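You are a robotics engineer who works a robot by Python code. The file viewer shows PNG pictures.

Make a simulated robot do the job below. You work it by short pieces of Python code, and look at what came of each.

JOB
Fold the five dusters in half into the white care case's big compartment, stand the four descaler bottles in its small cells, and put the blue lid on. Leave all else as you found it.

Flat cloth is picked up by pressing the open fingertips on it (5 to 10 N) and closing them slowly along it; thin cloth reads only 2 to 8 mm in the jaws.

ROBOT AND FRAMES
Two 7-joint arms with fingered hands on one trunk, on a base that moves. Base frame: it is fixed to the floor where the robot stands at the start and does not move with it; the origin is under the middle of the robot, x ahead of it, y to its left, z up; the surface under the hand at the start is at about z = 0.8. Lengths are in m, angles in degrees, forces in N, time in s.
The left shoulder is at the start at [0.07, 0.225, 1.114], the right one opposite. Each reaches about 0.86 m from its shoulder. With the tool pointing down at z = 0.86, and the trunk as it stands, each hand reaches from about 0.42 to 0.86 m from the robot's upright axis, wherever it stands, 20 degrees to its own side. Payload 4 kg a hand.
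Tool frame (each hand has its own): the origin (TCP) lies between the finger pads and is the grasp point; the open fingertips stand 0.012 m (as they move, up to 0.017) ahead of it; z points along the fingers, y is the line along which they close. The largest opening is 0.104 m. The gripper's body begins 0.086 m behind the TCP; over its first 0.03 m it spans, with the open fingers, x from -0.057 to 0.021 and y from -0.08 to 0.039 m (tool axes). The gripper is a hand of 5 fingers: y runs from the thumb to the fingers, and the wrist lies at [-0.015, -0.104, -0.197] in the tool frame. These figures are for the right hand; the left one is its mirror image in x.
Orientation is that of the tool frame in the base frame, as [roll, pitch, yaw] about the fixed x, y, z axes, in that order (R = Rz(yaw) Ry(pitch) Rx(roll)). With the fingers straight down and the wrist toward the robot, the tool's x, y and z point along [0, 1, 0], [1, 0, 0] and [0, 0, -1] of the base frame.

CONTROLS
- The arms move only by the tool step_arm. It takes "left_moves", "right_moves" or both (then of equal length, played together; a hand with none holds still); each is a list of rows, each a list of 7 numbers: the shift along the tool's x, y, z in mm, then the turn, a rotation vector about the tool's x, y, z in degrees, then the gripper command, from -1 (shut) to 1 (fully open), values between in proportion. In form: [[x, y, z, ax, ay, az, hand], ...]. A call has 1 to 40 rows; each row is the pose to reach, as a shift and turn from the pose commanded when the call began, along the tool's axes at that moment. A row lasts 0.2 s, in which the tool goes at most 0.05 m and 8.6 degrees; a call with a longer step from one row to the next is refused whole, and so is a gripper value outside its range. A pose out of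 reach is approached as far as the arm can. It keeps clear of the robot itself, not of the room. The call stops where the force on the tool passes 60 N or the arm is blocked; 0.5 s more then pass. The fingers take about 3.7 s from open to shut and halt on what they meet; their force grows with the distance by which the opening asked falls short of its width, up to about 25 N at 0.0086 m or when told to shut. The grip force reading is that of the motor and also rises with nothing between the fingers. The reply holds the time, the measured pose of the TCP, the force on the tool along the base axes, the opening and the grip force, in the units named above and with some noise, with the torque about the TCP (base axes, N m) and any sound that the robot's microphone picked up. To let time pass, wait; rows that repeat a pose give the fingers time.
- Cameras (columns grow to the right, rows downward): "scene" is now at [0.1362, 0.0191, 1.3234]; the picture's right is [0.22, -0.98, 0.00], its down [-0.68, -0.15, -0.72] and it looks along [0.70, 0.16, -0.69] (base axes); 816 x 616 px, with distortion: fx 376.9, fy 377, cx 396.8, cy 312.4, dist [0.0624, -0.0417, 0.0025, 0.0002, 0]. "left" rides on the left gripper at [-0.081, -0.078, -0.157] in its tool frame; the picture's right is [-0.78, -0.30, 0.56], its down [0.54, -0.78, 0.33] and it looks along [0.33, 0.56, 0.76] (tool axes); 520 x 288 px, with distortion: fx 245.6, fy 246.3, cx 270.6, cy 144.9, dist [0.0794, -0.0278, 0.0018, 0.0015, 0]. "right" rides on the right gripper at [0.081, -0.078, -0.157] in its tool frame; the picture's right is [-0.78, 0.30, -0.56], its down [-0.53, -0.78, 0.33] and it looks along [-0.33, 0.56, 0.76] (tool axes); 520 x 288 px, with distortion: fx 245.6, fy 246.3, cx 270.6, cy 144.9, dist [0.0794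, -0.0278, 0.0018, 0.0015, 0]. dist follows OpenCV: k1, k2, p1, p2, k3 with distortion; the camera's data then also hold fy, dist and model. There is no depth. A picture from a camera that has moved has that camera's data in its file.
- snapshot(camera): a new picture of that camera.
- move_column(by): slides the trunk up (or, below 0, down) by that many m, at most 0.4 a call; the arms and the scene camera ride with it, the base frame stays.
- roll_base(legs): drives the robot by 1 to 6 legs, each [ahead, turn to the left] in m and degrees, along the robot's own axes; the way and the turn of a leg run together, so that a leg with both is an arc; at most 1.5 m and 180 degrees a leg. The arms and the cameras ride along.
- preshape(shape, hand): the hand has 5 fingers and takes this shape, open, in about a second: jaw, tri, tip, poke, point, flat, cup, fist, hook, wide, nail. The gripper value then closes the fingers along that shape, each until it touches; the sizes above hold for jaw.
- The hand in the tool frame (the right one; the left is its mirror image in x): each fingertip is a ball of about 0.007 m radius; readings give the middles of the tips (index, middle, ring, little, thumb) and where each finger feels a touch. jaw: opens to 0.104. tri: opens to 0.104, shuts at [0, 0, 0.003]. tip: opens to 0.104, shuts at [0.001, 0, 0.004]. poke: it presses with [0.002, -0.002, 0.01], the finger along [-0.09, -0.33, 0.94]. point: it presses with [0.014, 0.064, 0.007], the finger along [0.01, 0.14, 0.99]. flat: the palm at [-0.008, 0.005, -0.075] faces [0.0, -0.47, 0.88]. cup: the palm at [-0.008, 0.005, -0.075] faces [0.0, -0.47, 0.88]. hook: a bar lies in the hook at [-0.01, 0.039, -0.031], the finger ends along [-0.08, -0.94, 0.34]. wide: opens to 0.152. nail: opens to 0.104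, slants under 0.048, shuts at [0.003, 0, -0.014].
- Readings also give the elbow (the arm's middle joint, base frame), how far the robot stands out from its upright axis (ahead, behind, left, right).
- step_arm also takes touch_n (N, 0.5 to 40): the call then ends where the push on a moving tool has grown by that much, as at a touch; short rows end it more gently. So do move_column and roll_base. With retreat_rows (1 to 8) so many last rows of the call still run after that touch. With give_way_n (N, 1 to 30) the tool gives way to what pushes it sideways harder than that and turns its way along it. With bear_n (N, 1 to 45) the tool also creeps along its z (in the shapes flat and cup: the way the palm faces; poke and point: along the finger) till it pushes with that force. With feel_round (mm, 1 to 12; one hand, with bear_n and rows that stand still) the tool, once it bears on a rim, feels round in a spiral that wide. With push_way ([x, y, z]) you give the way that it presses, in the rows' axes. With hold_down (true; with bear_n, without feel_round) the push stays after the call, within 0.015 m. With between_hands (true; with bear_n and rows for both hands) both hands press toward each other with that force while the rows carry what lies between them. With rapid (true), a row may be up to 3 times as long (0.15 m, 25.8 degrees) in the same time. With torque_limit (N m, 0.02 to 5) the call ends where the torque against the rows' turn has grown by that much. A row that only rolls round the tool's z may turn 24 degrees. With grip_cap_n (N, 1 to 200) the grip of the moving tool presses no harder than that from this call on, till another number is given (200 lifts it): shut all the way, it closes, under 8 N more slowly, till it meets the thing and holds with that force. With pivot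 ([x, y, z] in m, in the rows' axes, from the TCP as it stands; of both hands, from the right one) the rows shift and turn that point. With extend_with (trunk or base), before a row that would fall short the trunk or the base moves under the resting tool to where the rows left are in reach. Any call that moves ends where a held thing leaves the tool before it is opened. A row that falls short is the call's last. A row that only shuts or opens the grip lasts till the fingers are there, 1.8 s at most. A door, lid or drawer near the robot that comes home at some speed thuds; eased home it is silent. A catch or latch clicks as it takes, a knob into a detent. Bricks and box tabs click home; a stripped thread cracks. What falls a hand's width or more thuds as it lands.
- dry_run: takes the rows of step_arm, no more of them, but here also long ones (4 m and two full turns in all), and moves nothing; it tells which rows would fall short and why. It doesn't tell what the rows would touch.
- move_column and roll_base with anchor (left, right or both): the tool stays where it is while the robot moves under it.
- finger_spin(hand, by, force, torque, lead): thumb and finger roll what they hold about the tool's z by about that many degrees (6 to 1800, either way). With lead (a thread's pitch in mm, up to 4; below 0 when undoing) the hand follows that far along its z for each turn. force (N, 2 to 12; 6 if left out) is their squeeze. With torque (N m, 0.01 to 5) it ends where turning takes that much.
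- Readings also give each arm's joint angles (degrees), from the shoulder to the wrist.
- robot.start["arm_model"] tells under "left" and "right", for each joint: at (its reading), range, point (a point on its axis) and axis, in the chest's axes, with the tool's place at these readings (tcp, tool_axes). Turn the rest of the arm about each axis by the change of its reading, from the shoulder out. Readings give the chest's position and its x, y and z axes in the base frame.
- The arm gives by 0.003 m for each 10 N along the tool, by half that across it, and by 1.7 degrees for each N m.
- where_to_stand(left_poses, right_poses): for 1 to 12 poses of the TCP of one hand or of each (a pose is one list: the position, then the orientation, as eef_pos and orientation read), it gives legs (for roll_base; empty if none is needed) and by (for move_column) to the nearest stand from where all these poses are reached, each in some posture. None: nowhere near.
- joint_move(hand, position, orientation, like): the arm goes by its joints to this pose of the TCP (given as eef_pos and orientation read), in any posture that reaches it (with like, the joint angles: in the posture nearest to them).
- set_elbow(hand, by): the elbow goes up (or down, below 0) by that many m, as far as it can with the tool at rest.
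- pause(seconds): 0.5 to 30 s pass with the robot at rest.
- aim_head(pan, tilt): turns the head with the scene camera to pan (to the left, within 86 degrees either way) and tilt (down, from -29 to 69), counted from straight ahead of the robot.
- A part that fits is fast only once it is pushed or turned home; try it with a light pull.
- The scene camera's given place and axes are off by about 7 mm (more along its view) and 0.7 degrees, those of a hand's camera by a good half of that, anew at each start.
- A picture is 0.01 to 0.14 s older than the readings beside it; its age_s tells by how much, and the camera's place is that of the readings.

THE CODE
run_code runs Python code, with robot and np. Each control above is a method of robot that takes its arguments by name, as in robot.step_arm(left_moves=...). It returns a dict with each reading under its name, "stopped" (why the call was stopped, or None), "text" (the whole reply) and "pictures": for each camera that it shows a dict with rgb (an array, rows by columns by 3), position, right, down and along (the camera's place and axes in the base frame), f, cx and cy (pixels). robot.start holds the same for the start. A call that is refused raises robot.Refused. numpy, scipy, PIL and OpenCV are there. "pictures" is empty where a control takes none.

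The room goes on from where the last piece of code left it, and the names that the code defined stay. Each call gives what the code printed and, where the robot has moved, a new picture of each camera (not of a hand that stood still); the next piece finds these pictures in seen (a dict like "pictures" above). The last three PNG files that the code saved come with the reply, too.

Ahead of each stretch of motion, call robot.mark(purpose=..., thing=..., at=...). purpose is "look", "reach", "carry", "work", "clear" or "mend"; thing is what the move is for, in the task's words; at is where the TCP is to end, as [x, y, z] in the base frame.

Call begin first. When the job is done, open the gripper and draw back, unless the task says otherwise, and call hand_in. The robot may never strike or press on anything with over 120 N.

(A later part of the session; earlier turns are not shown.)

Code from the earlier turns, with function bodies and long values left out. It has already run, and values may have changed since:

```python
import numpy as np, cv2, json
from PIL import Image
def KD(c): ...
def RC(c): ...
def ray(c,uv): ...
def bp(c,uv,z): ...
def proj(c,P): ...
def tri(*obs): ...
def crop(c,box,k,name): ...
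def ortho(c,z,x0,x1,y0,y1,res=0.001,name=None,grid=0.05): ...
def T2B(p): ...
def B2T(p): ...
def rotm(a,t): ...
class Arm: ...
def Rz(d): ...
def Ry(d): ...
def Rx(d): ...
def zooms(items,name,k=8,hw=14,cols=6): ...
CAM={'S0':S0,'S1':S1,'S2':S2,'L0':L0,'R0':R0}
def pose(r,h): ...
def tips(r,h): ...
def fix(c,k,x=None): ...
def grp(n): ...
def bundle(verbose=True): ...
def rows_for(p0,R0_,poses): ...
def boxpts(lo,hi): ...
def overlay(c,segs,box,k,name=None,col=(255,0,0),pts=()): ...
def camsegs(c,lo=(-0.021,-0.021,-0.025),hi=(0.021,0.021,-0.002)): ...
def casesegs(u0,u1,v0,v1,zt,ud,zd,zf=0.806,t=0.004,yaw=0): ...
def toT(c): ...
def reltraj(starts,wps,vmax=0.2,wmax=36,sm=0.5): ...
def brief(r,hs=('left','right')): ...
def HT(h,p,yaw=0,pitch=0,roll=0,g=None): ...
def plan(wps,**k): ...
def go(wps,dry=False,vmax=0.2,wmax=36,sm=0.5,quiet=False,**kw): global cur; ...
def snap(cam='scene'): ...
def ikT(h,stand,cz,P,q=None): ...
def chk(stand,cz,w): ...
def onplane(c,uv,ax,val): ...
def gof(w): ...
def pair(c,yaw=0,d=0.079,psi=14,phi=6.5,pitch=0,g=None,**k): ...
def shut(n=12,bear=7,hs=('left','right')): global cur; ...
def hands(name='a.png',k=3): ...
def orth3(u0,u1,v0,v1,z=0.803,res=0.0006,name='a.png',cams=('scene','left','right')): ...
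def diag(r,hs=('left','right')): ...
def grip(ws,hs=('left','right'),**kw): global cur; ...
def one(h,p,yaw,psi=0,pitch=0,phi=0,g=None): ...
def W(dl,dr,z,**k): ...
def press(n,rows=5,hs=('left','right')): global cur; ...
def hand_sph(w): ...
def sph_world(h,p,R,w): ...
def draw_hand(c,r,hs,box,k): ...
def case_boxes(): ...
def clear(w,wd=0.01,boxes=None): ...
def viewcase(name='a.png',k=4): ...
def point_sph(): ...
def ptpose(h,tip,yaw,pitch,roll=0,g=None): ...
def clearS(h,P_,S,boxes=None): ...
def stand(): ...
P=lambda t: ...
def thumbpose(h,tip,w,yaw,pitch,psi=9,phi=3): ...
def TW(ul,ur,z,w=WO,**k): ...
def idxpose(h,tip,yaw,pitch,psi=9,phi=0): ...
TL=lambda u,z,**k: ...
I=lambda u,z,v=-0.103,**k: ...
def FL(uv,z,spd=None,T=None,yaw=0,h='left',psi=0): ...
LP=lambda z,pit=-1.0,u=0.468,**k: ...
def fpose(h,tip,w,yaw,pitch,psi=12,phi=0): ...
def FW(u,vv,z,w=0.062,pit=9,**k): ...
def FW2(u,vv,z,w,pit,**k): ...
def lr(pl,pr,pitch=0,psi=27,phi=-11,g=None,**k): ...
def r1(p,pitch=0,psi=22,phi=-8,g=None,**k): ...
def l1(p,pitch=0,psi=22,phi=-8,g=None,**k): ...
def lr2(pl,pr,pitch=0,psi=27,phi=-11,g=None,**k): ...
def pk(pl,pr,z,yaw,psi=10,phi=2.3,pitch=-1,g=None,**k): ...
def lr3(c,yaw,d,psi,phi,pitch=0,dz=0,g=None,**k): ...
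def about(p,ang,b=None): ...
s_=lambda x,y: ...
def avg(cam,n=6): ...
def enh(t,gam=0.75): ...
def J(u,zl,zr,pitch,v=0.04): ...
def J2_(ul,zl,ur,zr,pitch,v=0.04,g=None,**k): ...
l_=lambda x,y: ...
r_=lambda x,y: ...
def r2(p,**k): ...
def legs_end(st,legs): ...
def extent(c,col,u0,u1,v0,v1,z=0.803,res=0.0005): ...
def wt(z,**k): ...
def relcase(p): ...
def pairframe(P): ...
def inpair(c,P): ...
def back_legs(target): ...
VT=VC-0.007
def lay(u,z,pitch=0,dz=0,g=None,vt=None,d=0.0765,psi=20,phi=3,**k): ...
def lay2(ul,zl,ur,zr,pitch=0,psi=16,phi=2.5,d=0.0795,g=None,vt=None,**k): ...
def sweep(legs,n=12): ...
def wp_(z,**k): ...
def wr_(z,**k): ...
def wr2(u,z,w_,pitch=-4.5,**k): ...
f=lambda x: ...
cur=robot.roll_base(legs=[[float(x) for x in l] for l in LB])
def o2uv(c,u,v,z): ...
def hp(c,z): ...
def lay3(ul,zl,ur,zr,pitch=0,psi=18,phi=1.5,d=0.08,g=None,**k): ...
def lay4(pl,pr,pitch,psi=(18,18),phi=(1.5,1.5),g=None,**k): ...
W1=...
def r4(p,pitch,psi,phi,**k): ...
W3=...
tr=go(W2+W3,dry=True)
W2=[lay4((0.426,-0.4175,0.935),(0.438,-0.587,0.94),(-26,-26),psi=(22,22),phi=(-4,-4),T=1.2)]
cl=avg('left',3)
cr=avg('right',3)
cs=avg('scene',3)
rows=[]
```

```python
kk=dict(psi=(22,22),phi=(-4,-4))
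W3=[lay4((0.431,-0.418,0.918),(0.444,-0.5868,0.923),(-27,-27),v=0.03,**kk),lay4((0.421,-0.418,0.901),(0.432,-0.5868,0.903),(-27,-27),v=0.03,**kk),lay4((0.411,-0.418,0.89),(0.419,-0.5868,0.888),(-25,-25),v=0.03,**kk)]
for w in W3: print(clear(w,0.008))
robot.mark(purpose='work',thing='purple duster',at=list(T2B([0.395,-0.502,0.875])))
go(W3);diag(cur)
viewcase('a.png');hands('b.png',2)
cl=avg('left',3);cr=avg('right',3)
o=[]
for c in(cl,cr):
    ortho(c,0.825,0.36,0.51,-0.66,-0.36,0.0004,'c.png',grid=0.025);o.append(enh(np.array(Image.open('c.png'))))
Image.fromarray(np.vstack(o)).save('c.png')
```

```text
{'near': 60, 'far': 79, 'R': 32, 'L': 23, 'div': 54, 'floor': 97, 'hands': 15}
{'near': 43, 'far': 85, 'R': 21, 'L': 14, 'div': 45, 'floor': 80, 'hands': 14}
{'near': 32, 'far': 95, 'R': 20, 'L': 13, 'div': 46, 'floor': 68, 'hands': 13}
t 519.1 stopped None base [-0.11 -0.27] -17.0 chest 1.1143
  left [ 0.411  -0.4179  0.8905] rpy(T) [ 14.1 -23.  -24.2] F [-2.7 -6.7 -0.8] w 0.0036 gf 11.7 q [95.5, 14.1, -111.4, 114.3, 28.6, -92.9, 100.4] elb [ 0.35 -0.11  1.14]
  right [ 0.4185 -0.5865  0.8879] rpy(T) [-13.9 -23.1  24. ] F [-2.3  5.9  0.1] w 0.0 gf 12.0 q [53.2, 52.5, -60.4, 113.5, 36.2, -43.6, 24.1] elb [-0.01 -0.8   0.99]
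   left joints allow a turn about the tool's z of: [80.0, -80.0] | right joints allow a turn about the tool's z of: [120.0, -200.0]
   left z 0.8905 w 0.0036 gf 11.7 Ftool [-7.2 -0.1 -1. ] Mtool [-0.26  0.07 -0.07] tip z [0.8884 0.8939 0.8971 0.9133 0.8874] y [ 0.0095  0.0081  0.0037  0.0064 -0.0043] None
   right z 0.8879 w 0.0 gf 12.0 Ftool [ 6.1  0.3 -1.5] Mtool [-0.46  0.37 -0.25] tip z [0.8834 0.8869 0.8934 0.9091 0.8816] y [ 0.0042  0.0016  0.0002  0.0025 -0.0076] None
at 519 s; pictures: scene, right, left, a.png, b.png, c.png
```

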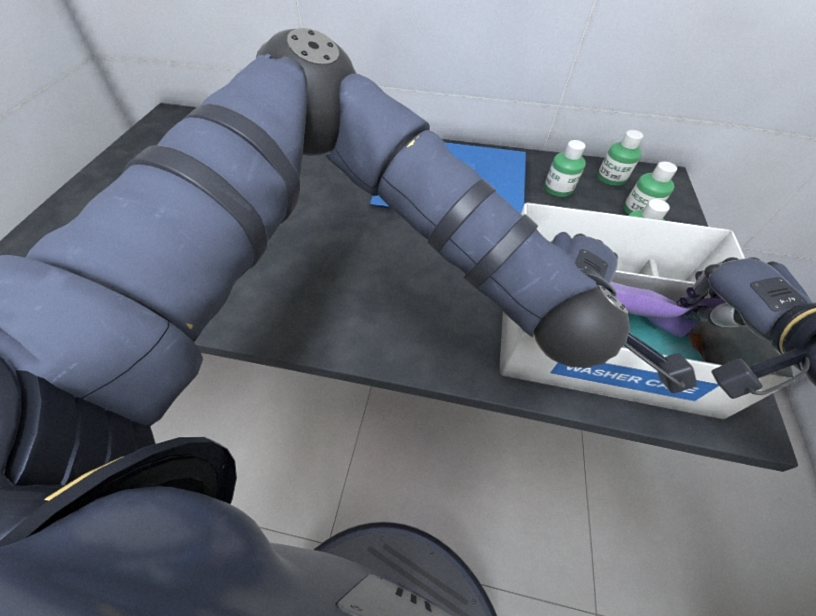

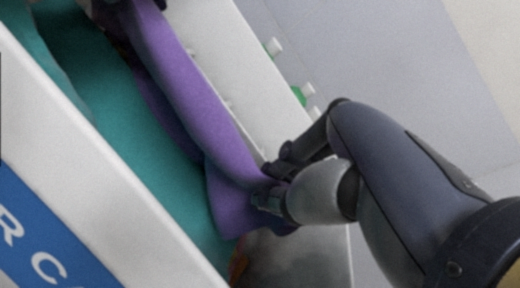

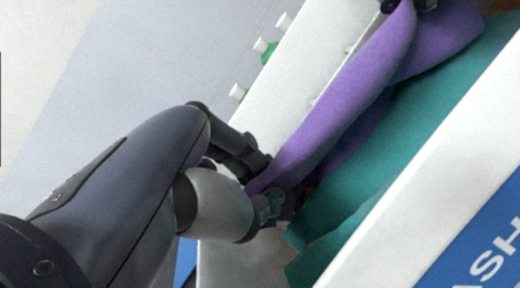

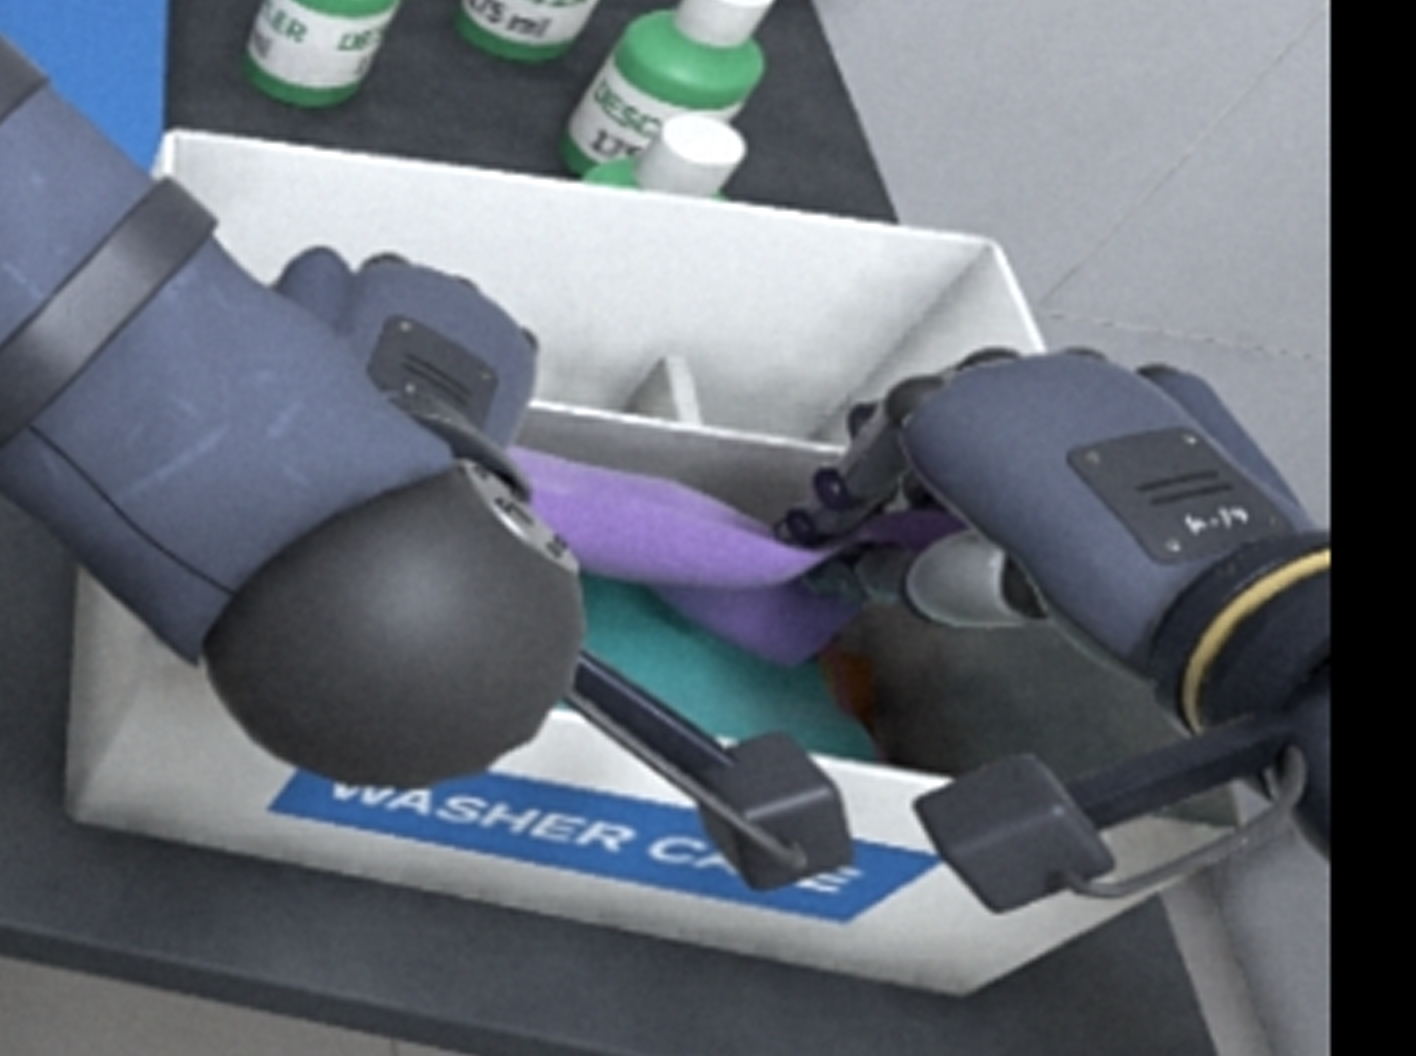

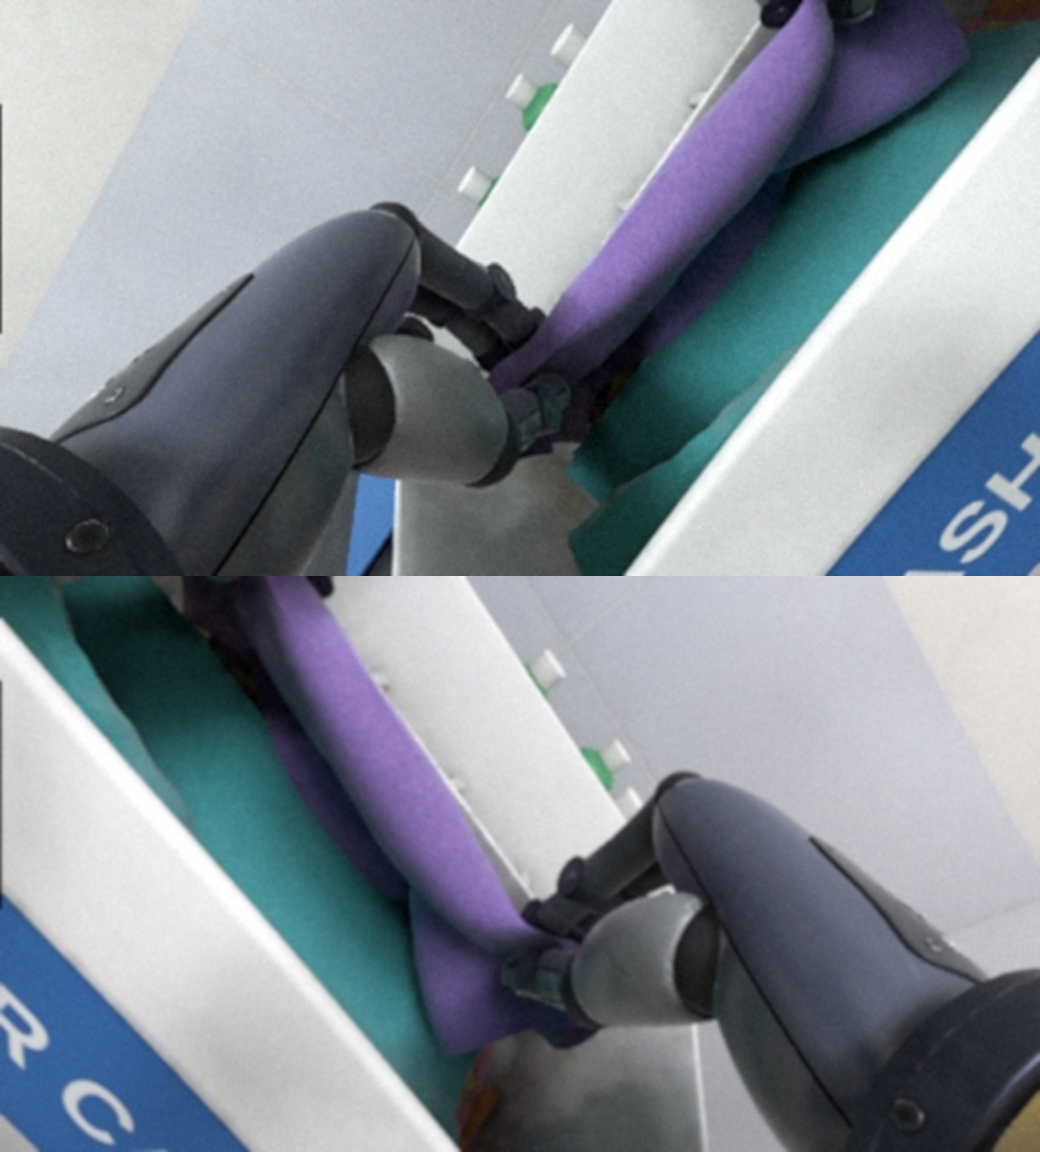

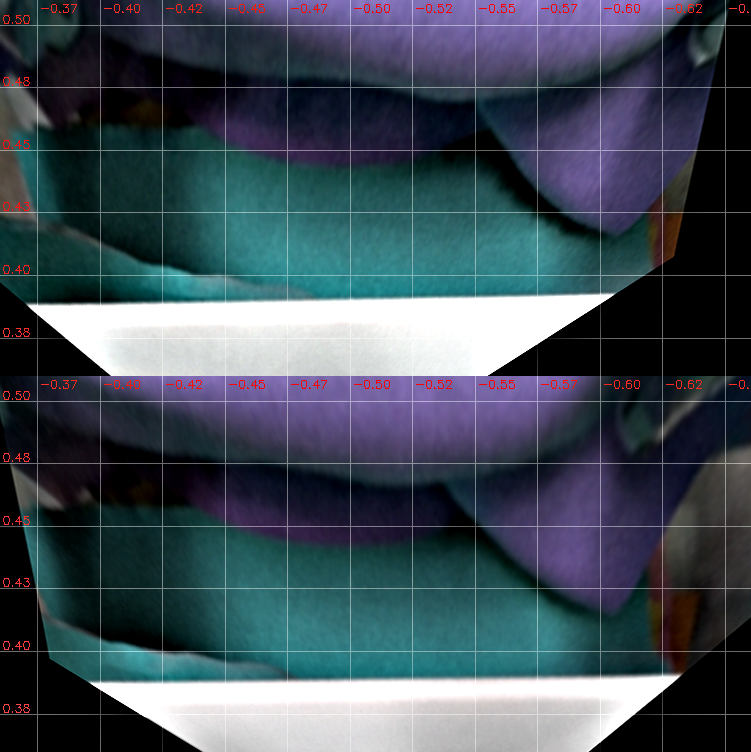

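```python
W4=[lay4((0.392,-0.418,0.887),(0.397,-0.5868,0.879),(-19,-19),v=0.03,**kk),lay4((0.377,-0.418,0.888),(0.381,-0.5868,0.875),(-10,-10),v=0.03,**kk)]
for w in W4: print(clear(w,0.008),clear(w,0.028)['near'])
go(W4);diag(cur)
viewcase('a.png');hands('b.png',2)
cl=avg('left',3);cr=avg('right',3)
o=[]
for c in(cl,cr):
    ortho(c,0.83,0.34,0.50,-0.66,-0.36,0.0004,'c.png',grid=0.025);o.append(enh(np.array(Image.open('c.png'))))
Image.fromarray(np.vstack(o)).save('c.png')
```

```text
{'near': 19, 'far': 110, 'R': 20, 'L': 13, 'div': 57, 'floor': 60, 'hands': 14} 16
{'near': 12, 'far': 116, 'R': 20, 'L': 13, 'div': 63, 'floor': 57, 'hands': 15} 9
t 521.5 stopped None base [-0.11 -0.27] -17.0 chest 1.1151
  left [ 0.3762 -0.4185  0.8877] rpy(T) [  7.6  -9.1 -22.3] F [ 0.4 -8.1 -2.7] w 0.0036 gf 12.3 q [95.1, 16.8, -104.1, 114.7, 43.5, -88.2, 96.6] elb [ 0.35 -0.09  1.14]
  right [ 0.3815 -0.5871  0.8753] rpy(T) [-7.6 -9.7 22.3] F [0.7 7.2 0.7] w 0.0 gf 11.9 q [60.0, 53.6, -64.3, 113.7, 52.9, -54.9, 19.4] elb [-0.   -0.8   1.02]
   left joints allow a turn about the tool's z of: [240.0, -90.0] | right joints allow a turn about the tool's z of: [140.0, -190.0]
   left z 0.8877 w 0.0036 gf 12.3 Ftool [-7.7  3.   2.2] Mtool [-0.15  0.04  0.08] tip z [0.8835 0.8879 0.8906 0.906  0.8856] y [ 0.0095  0.0081  0.0037  0.0064 -0.0043] None
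   right z 0.8753 w 0.0 gf 11.9 Ftool [ 6.3  3.4 -1. ] Mtool [ 0.01  0.38 -0.13] tip z [0.87   0.8727 0.8781 0.8931 0.8705] y [ 0.0042  0.0016  0.0002  0.0025 -0.0076] None
at 522 s; pictures: scene, right, left, a.png, b.png, c.png
```

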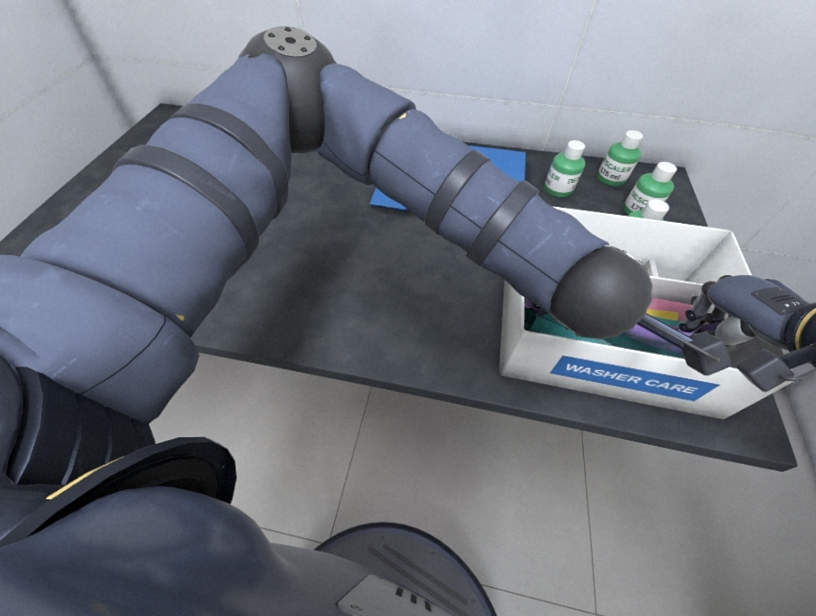

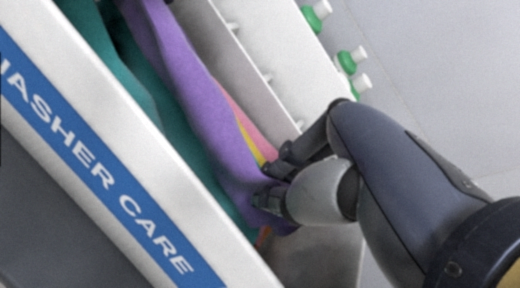

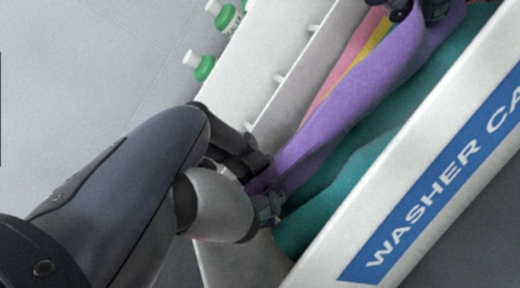

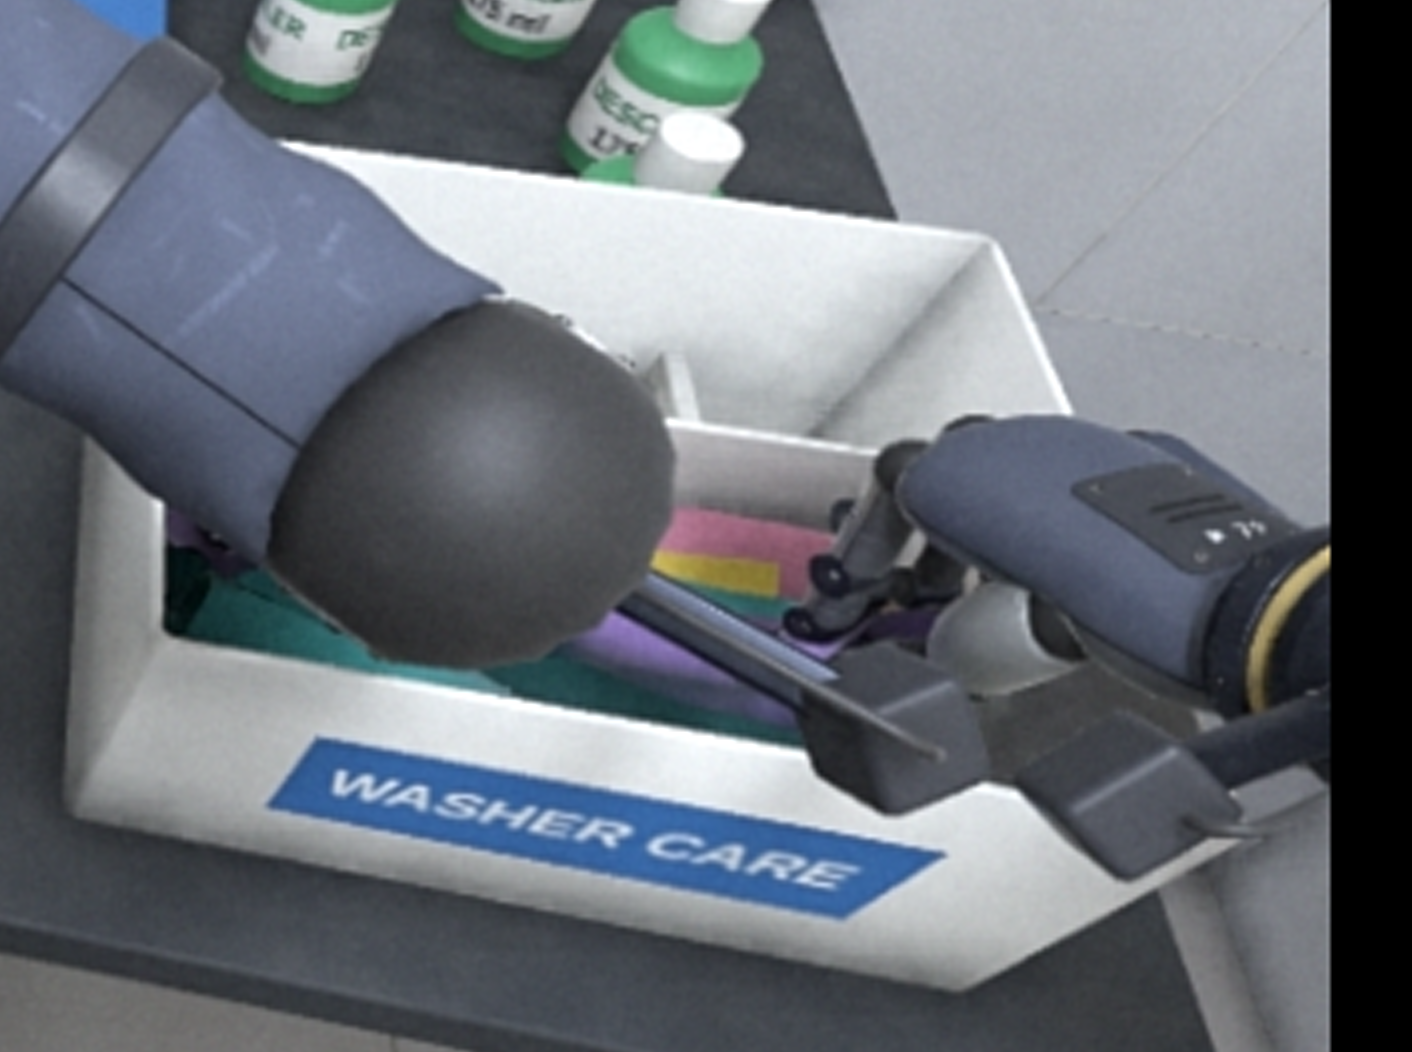

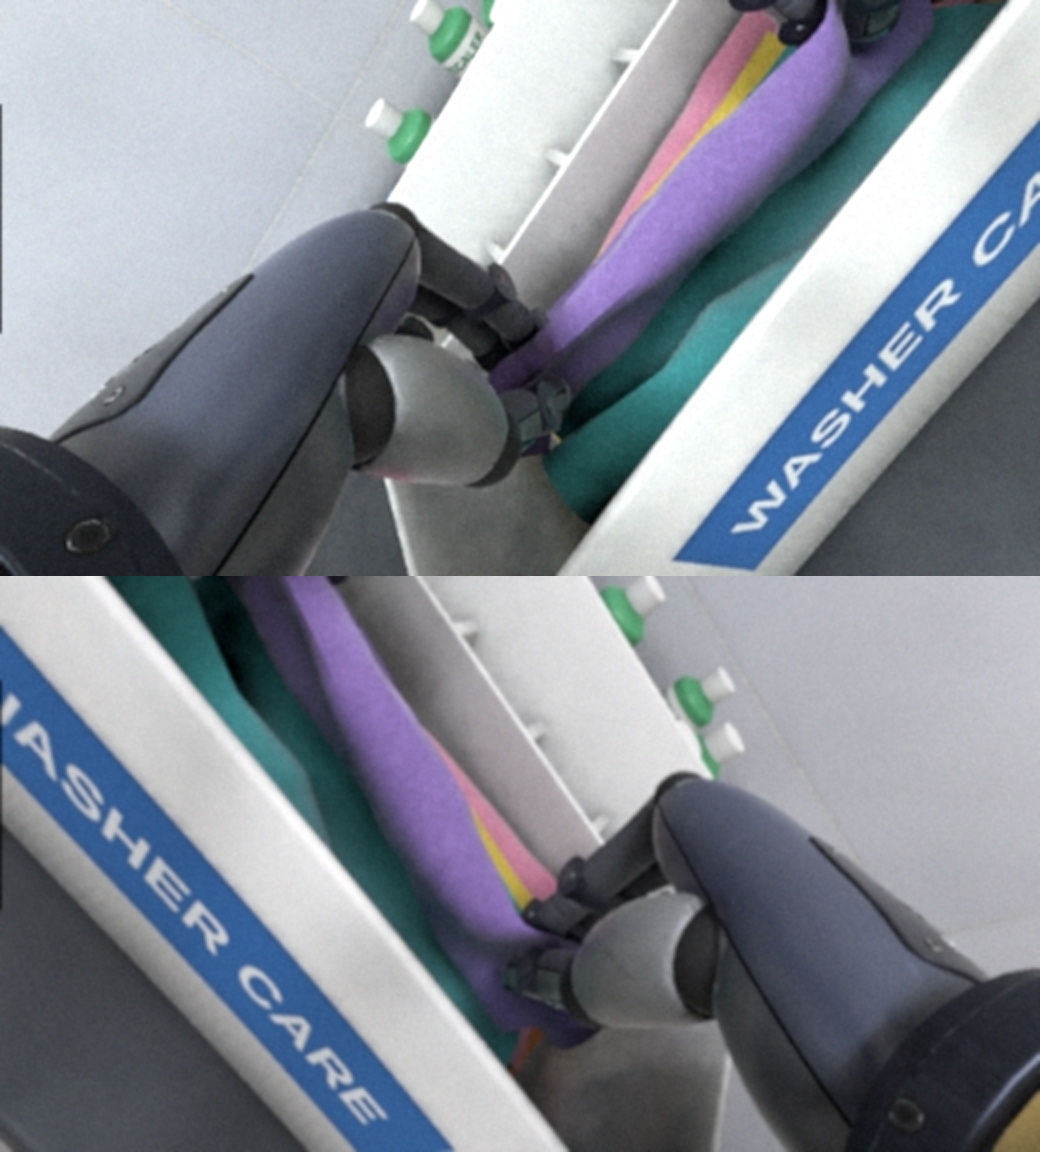

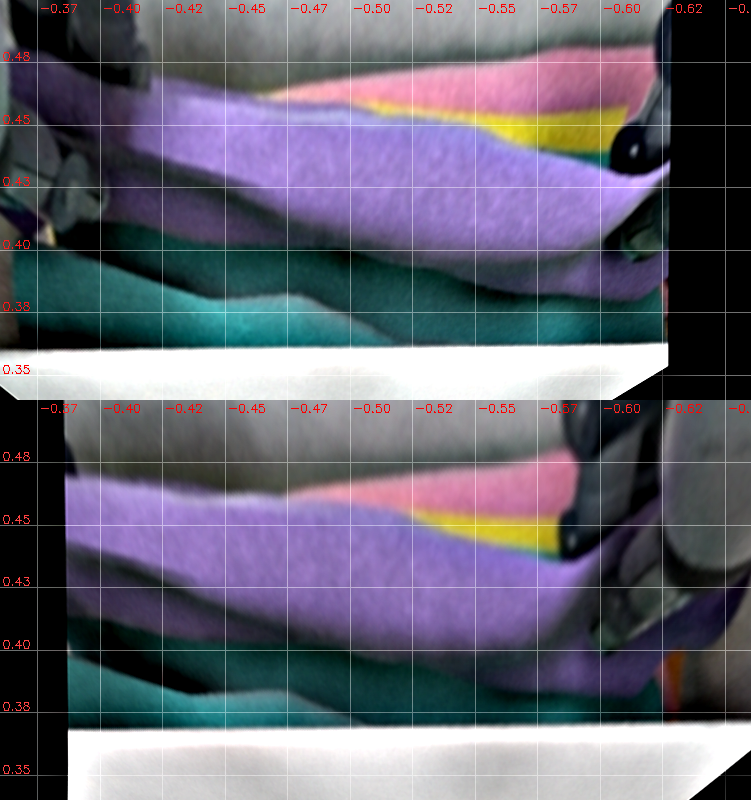

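```python
k2=dict(psi=(21,21),phi=(-1,-1))
g28=gof(0.028)
W5=[lay4((0.381,-0.4238,0.877),(0.383,-0.5812,0.857),(-11,-12),T=1.0,**k2)]
for w in W5: print(clear(w,0.008),clear(w,0.028)['near'])
go(W5,quiet=True);diag(cur)
pl=B2T(pose(cur,'left')[0]);pr=B2T(pose(cur,'right')[0]);print(pl,pr)
hands('c.png',2)
W6=[lay4(pl,pr,(-11,-12),g=g28,T=1.0,**k2),lay4((0.368,pl[1],0.897),(0.369,pr[1],0.884),(1,1),g=g28,v=0.04,**k2),lay4((0.372,pl[1],0.95),(0.372,pr[1],0.945),(2,2),g=g28,v=0.1,**k2),lay2(0.42,1.0,0.42,1.0,psi=18,phi=0,d=0.09,g=gof(0.06))]
tr=go(W6,dry=True)
print([min(clear({h:tr[h][i][:2] for h in tr},0.028).values()) for i in range(len(tr['left']))])
```

```text
{'near': 12, 'far': 115, 'R': 25, 'L': 18, 'div': 56, 'floor': 39, 'hands': 20} 10
   left z 0.8769 w 0.0036 gf 11.7 Ftool [-2.5 -0.7  1.6] Mtool [-0.21 -0.03 -0.21] tip z [0.8731 0.8768 0.8788 0.8936 0.8748] y [ 0.0095  0.0081  0.0037  0.0064 -0.0043] None
   right z 0.8570 w 0.0 gf 11.8 Ftool [1.7 0.9 0. ] Mtool [-0.06  0.03 -0.06] tip z [0.852  0.8541 0.8588 0.8733 0.8522] y [ 0.0042  0.0016  0.0002  0.0025 -0.0076] None
[ 0.382  -0.4207  0.8769] [ 0.3828 -0.5842  0.857 ]
17 rows; every row is in reach
left fingertips at the last pose, as now bent (base frame): [[0.549, -0.26, 0.996], [0.547, -0.243, 0.997], [0.541, -0.226, 0.999], [0.543, -0.211, 1.012], [0.535, -0.255, 0.999]]
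right fingertips at the last pose, as now bent (base frame): [[0.599, -0.416, 0.995], [0.608, -0.43, 0.996], [0.618, -0.446, 0.999], [0.628, -0.456, 1.012], [0.594, -0.428, 0.996]]
[11, 11, 11, 10, 10, 11, 10, 10, 9, 10, 13, 17, 20, 21, 25, 28, 29]
at 523 s; pictures: scene, right, left, c.png
```

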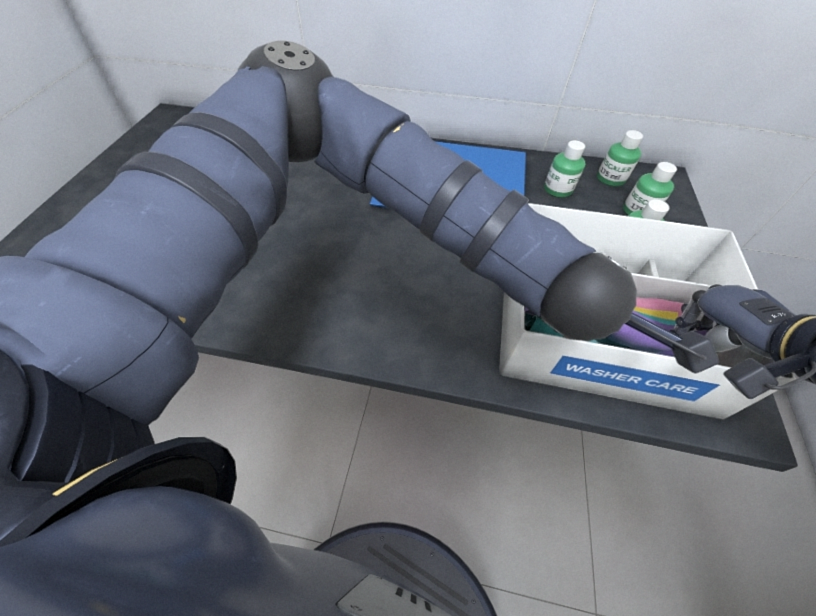

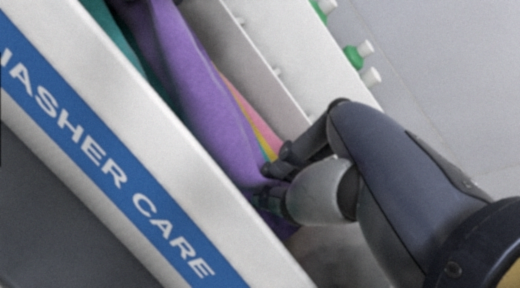

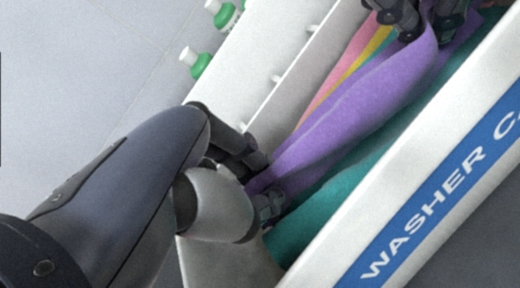

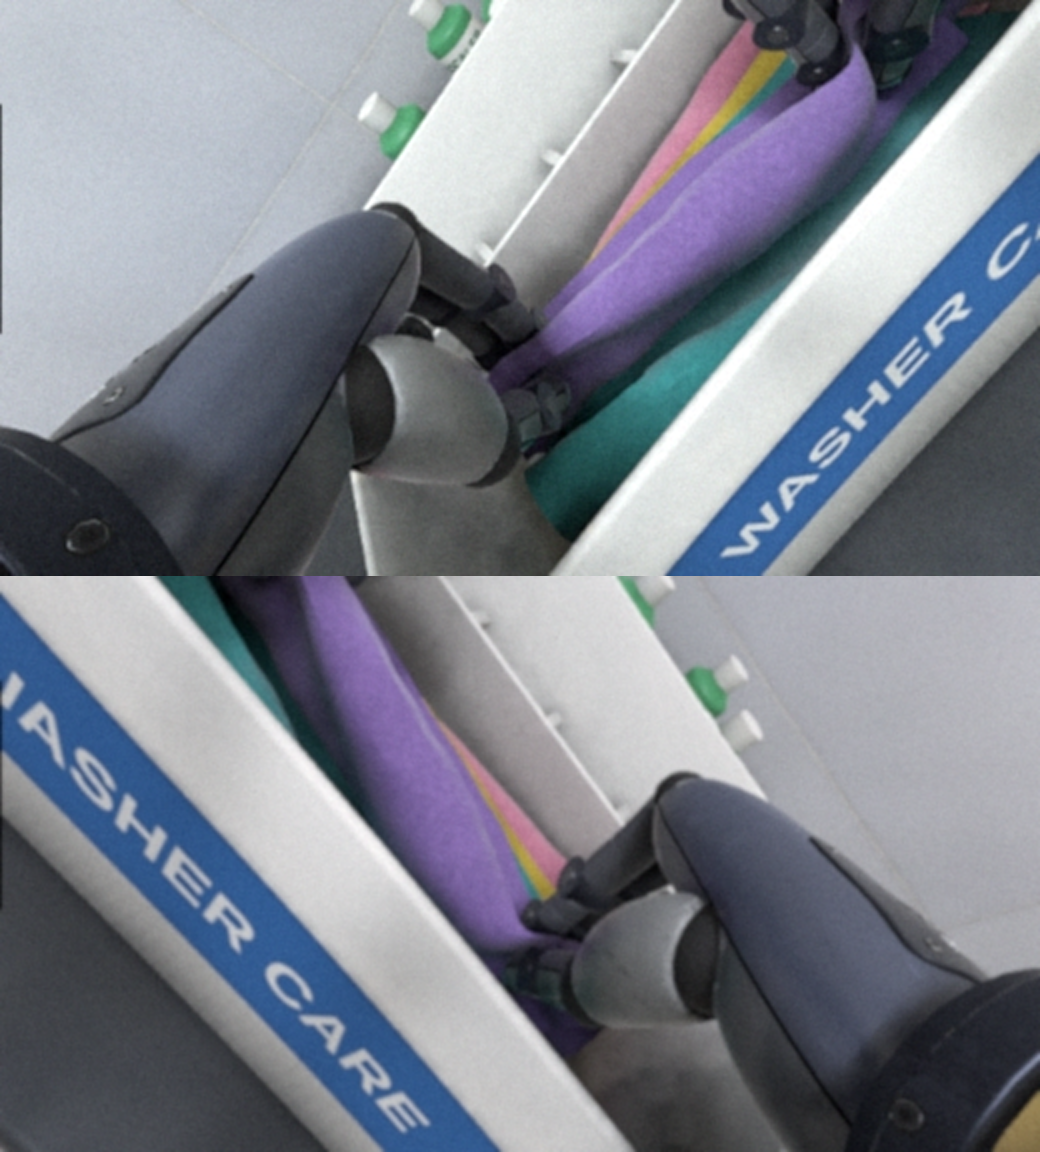

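```python
robot.mark(purpose='clear',thing='purple duster',at=list(T2B([0.42,VT,1.0])))
go(W6)
cl=avg('left',5);cr=avg('right',5);cs=avg('scene',5);CAM['Lq']=cl;CAM['Rq']=cr;CAM['Sq']=cs
o=[]
for c in (cl,cr):
    ortho(c,0.84,0.31,0.49,-0.66,-0.35,0.0003,'a.png',grid=0.02);o.append(np.array(Image.open('a.png')))
Image.fromarray(np.vstack(o)).save('a.png')
viewcase('b.png');hands('c.png',2)
```

```text
t 527.8 stopped None base [-0.11 -0.27] -17.0 chest 1.1137
  left [ 0.4189 -0.4239  0.9997] rpy(T) [  0.   -0.  -18.1] F [ 1.4  0.3 -0.3] w 0.0584 gf 0.1 q [103.3, 21.3, -90.8, 102.1, 66.4, -85.0, 81.1] elb [ 0.35 -0.07  1.19]
  right [ 0.4201 -0.6028  0.9998] rpy(T) [-0.1  0.  17.7] F [-1.1 -0.3 -2.3] w 0.058 gf 0.0 q [79.6, 43.0, -60.2, 94.9, 75.2, -77.0, 13.0] elb [ 0.07 -0.78  1.08]
   left joints allow a turn about the tool's z of: [160.0, -120.0] | right joints allow a turn about the tool's z of: [170.0, -100.0]
at 528 s; pictures: scene, right, left, a.png, b.png, c.png
```

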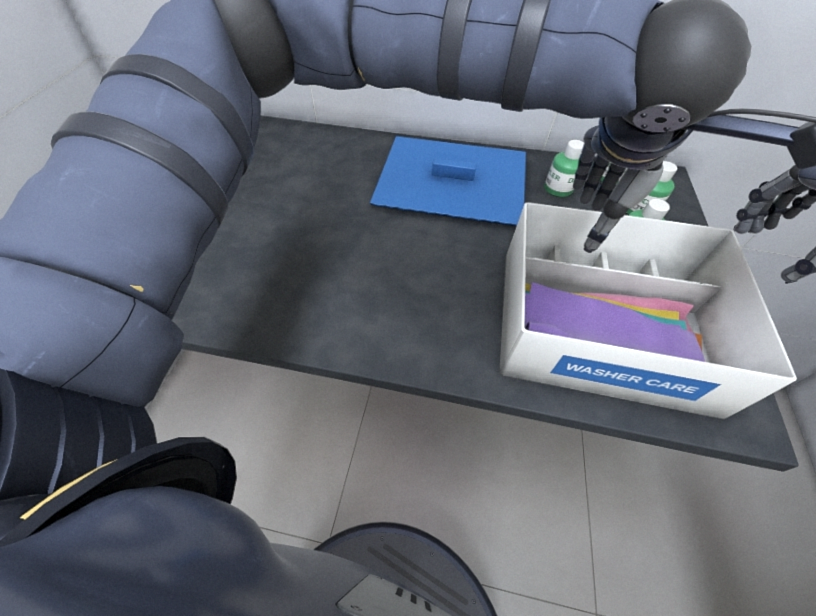

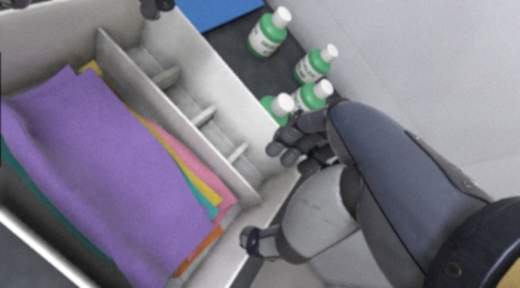

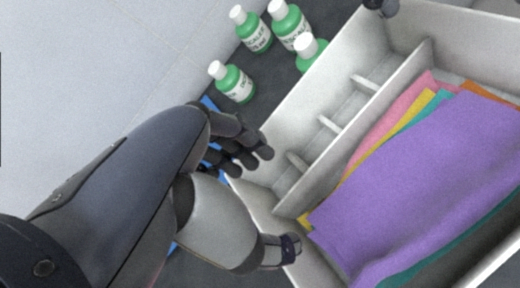

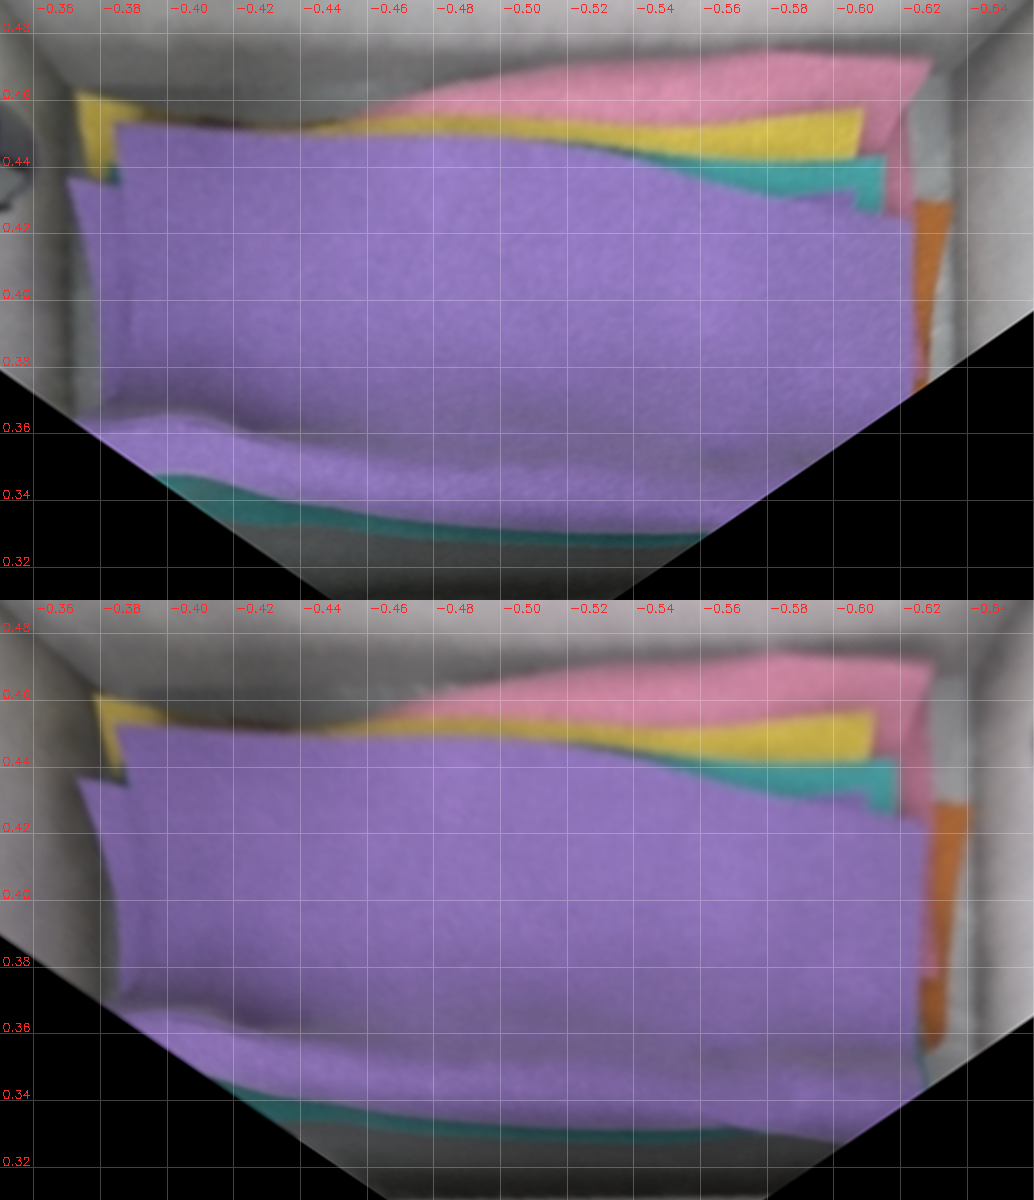

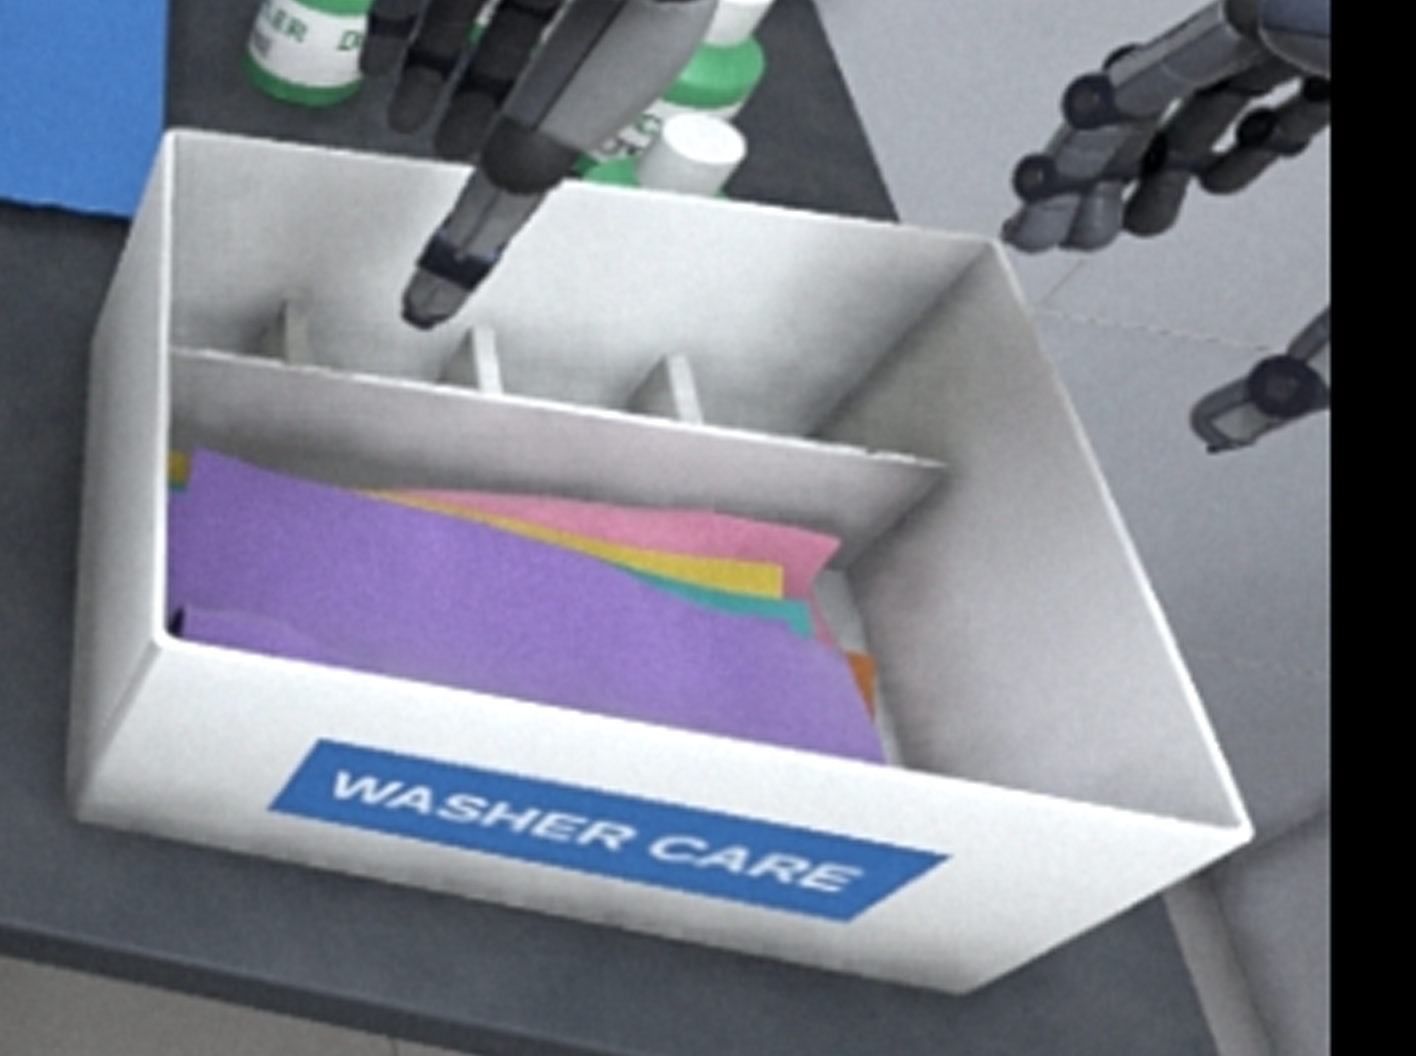

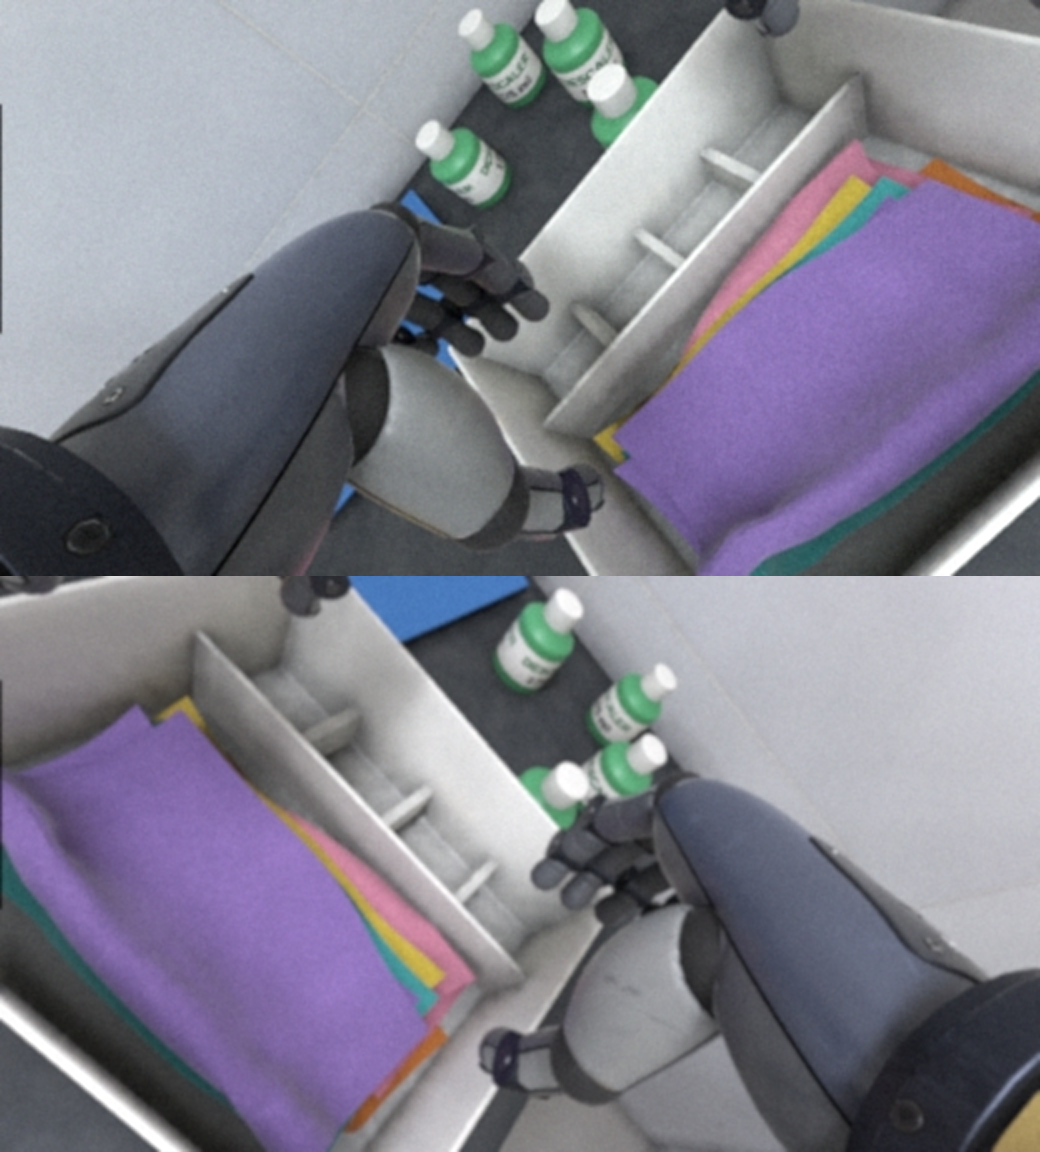

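```python
t=[overlay(CAM['Lq'],[],(195,0,335,110),6),overlay(CAM['Rq'],[],(220,0,360,130),6)[:660]]
t2=[overlay(CAM['Ly'],[],(190,0,330,110),6),overlay(CAM['Ry'],[],(220,0,360,130),6)[:660]]
Image.fromarray(np.vstack([np.hstack(t),np.hstack(t2)])).save('a.png')
Image.fromarray(np.hstack([overlay(CAM['Sq'],[],(535,120,690,225),5),overlay(CAM['Sy'],[],(520,115,675,220),5)])).save('b.png')
print({k:type(v) for k,v in CAM.items() if k in('S6','S20','S21','S22')}, CAM['S20']['position'])
```

```text
{'S6': <class 'dict'>, 'S20': <class 'dict'>, 'S21': <class 'dict'>, 'S22': <class 'dict'>} [ 0.1034 -0.2563  1.3089]
at 528 s; pictures: a.png, b.png
```

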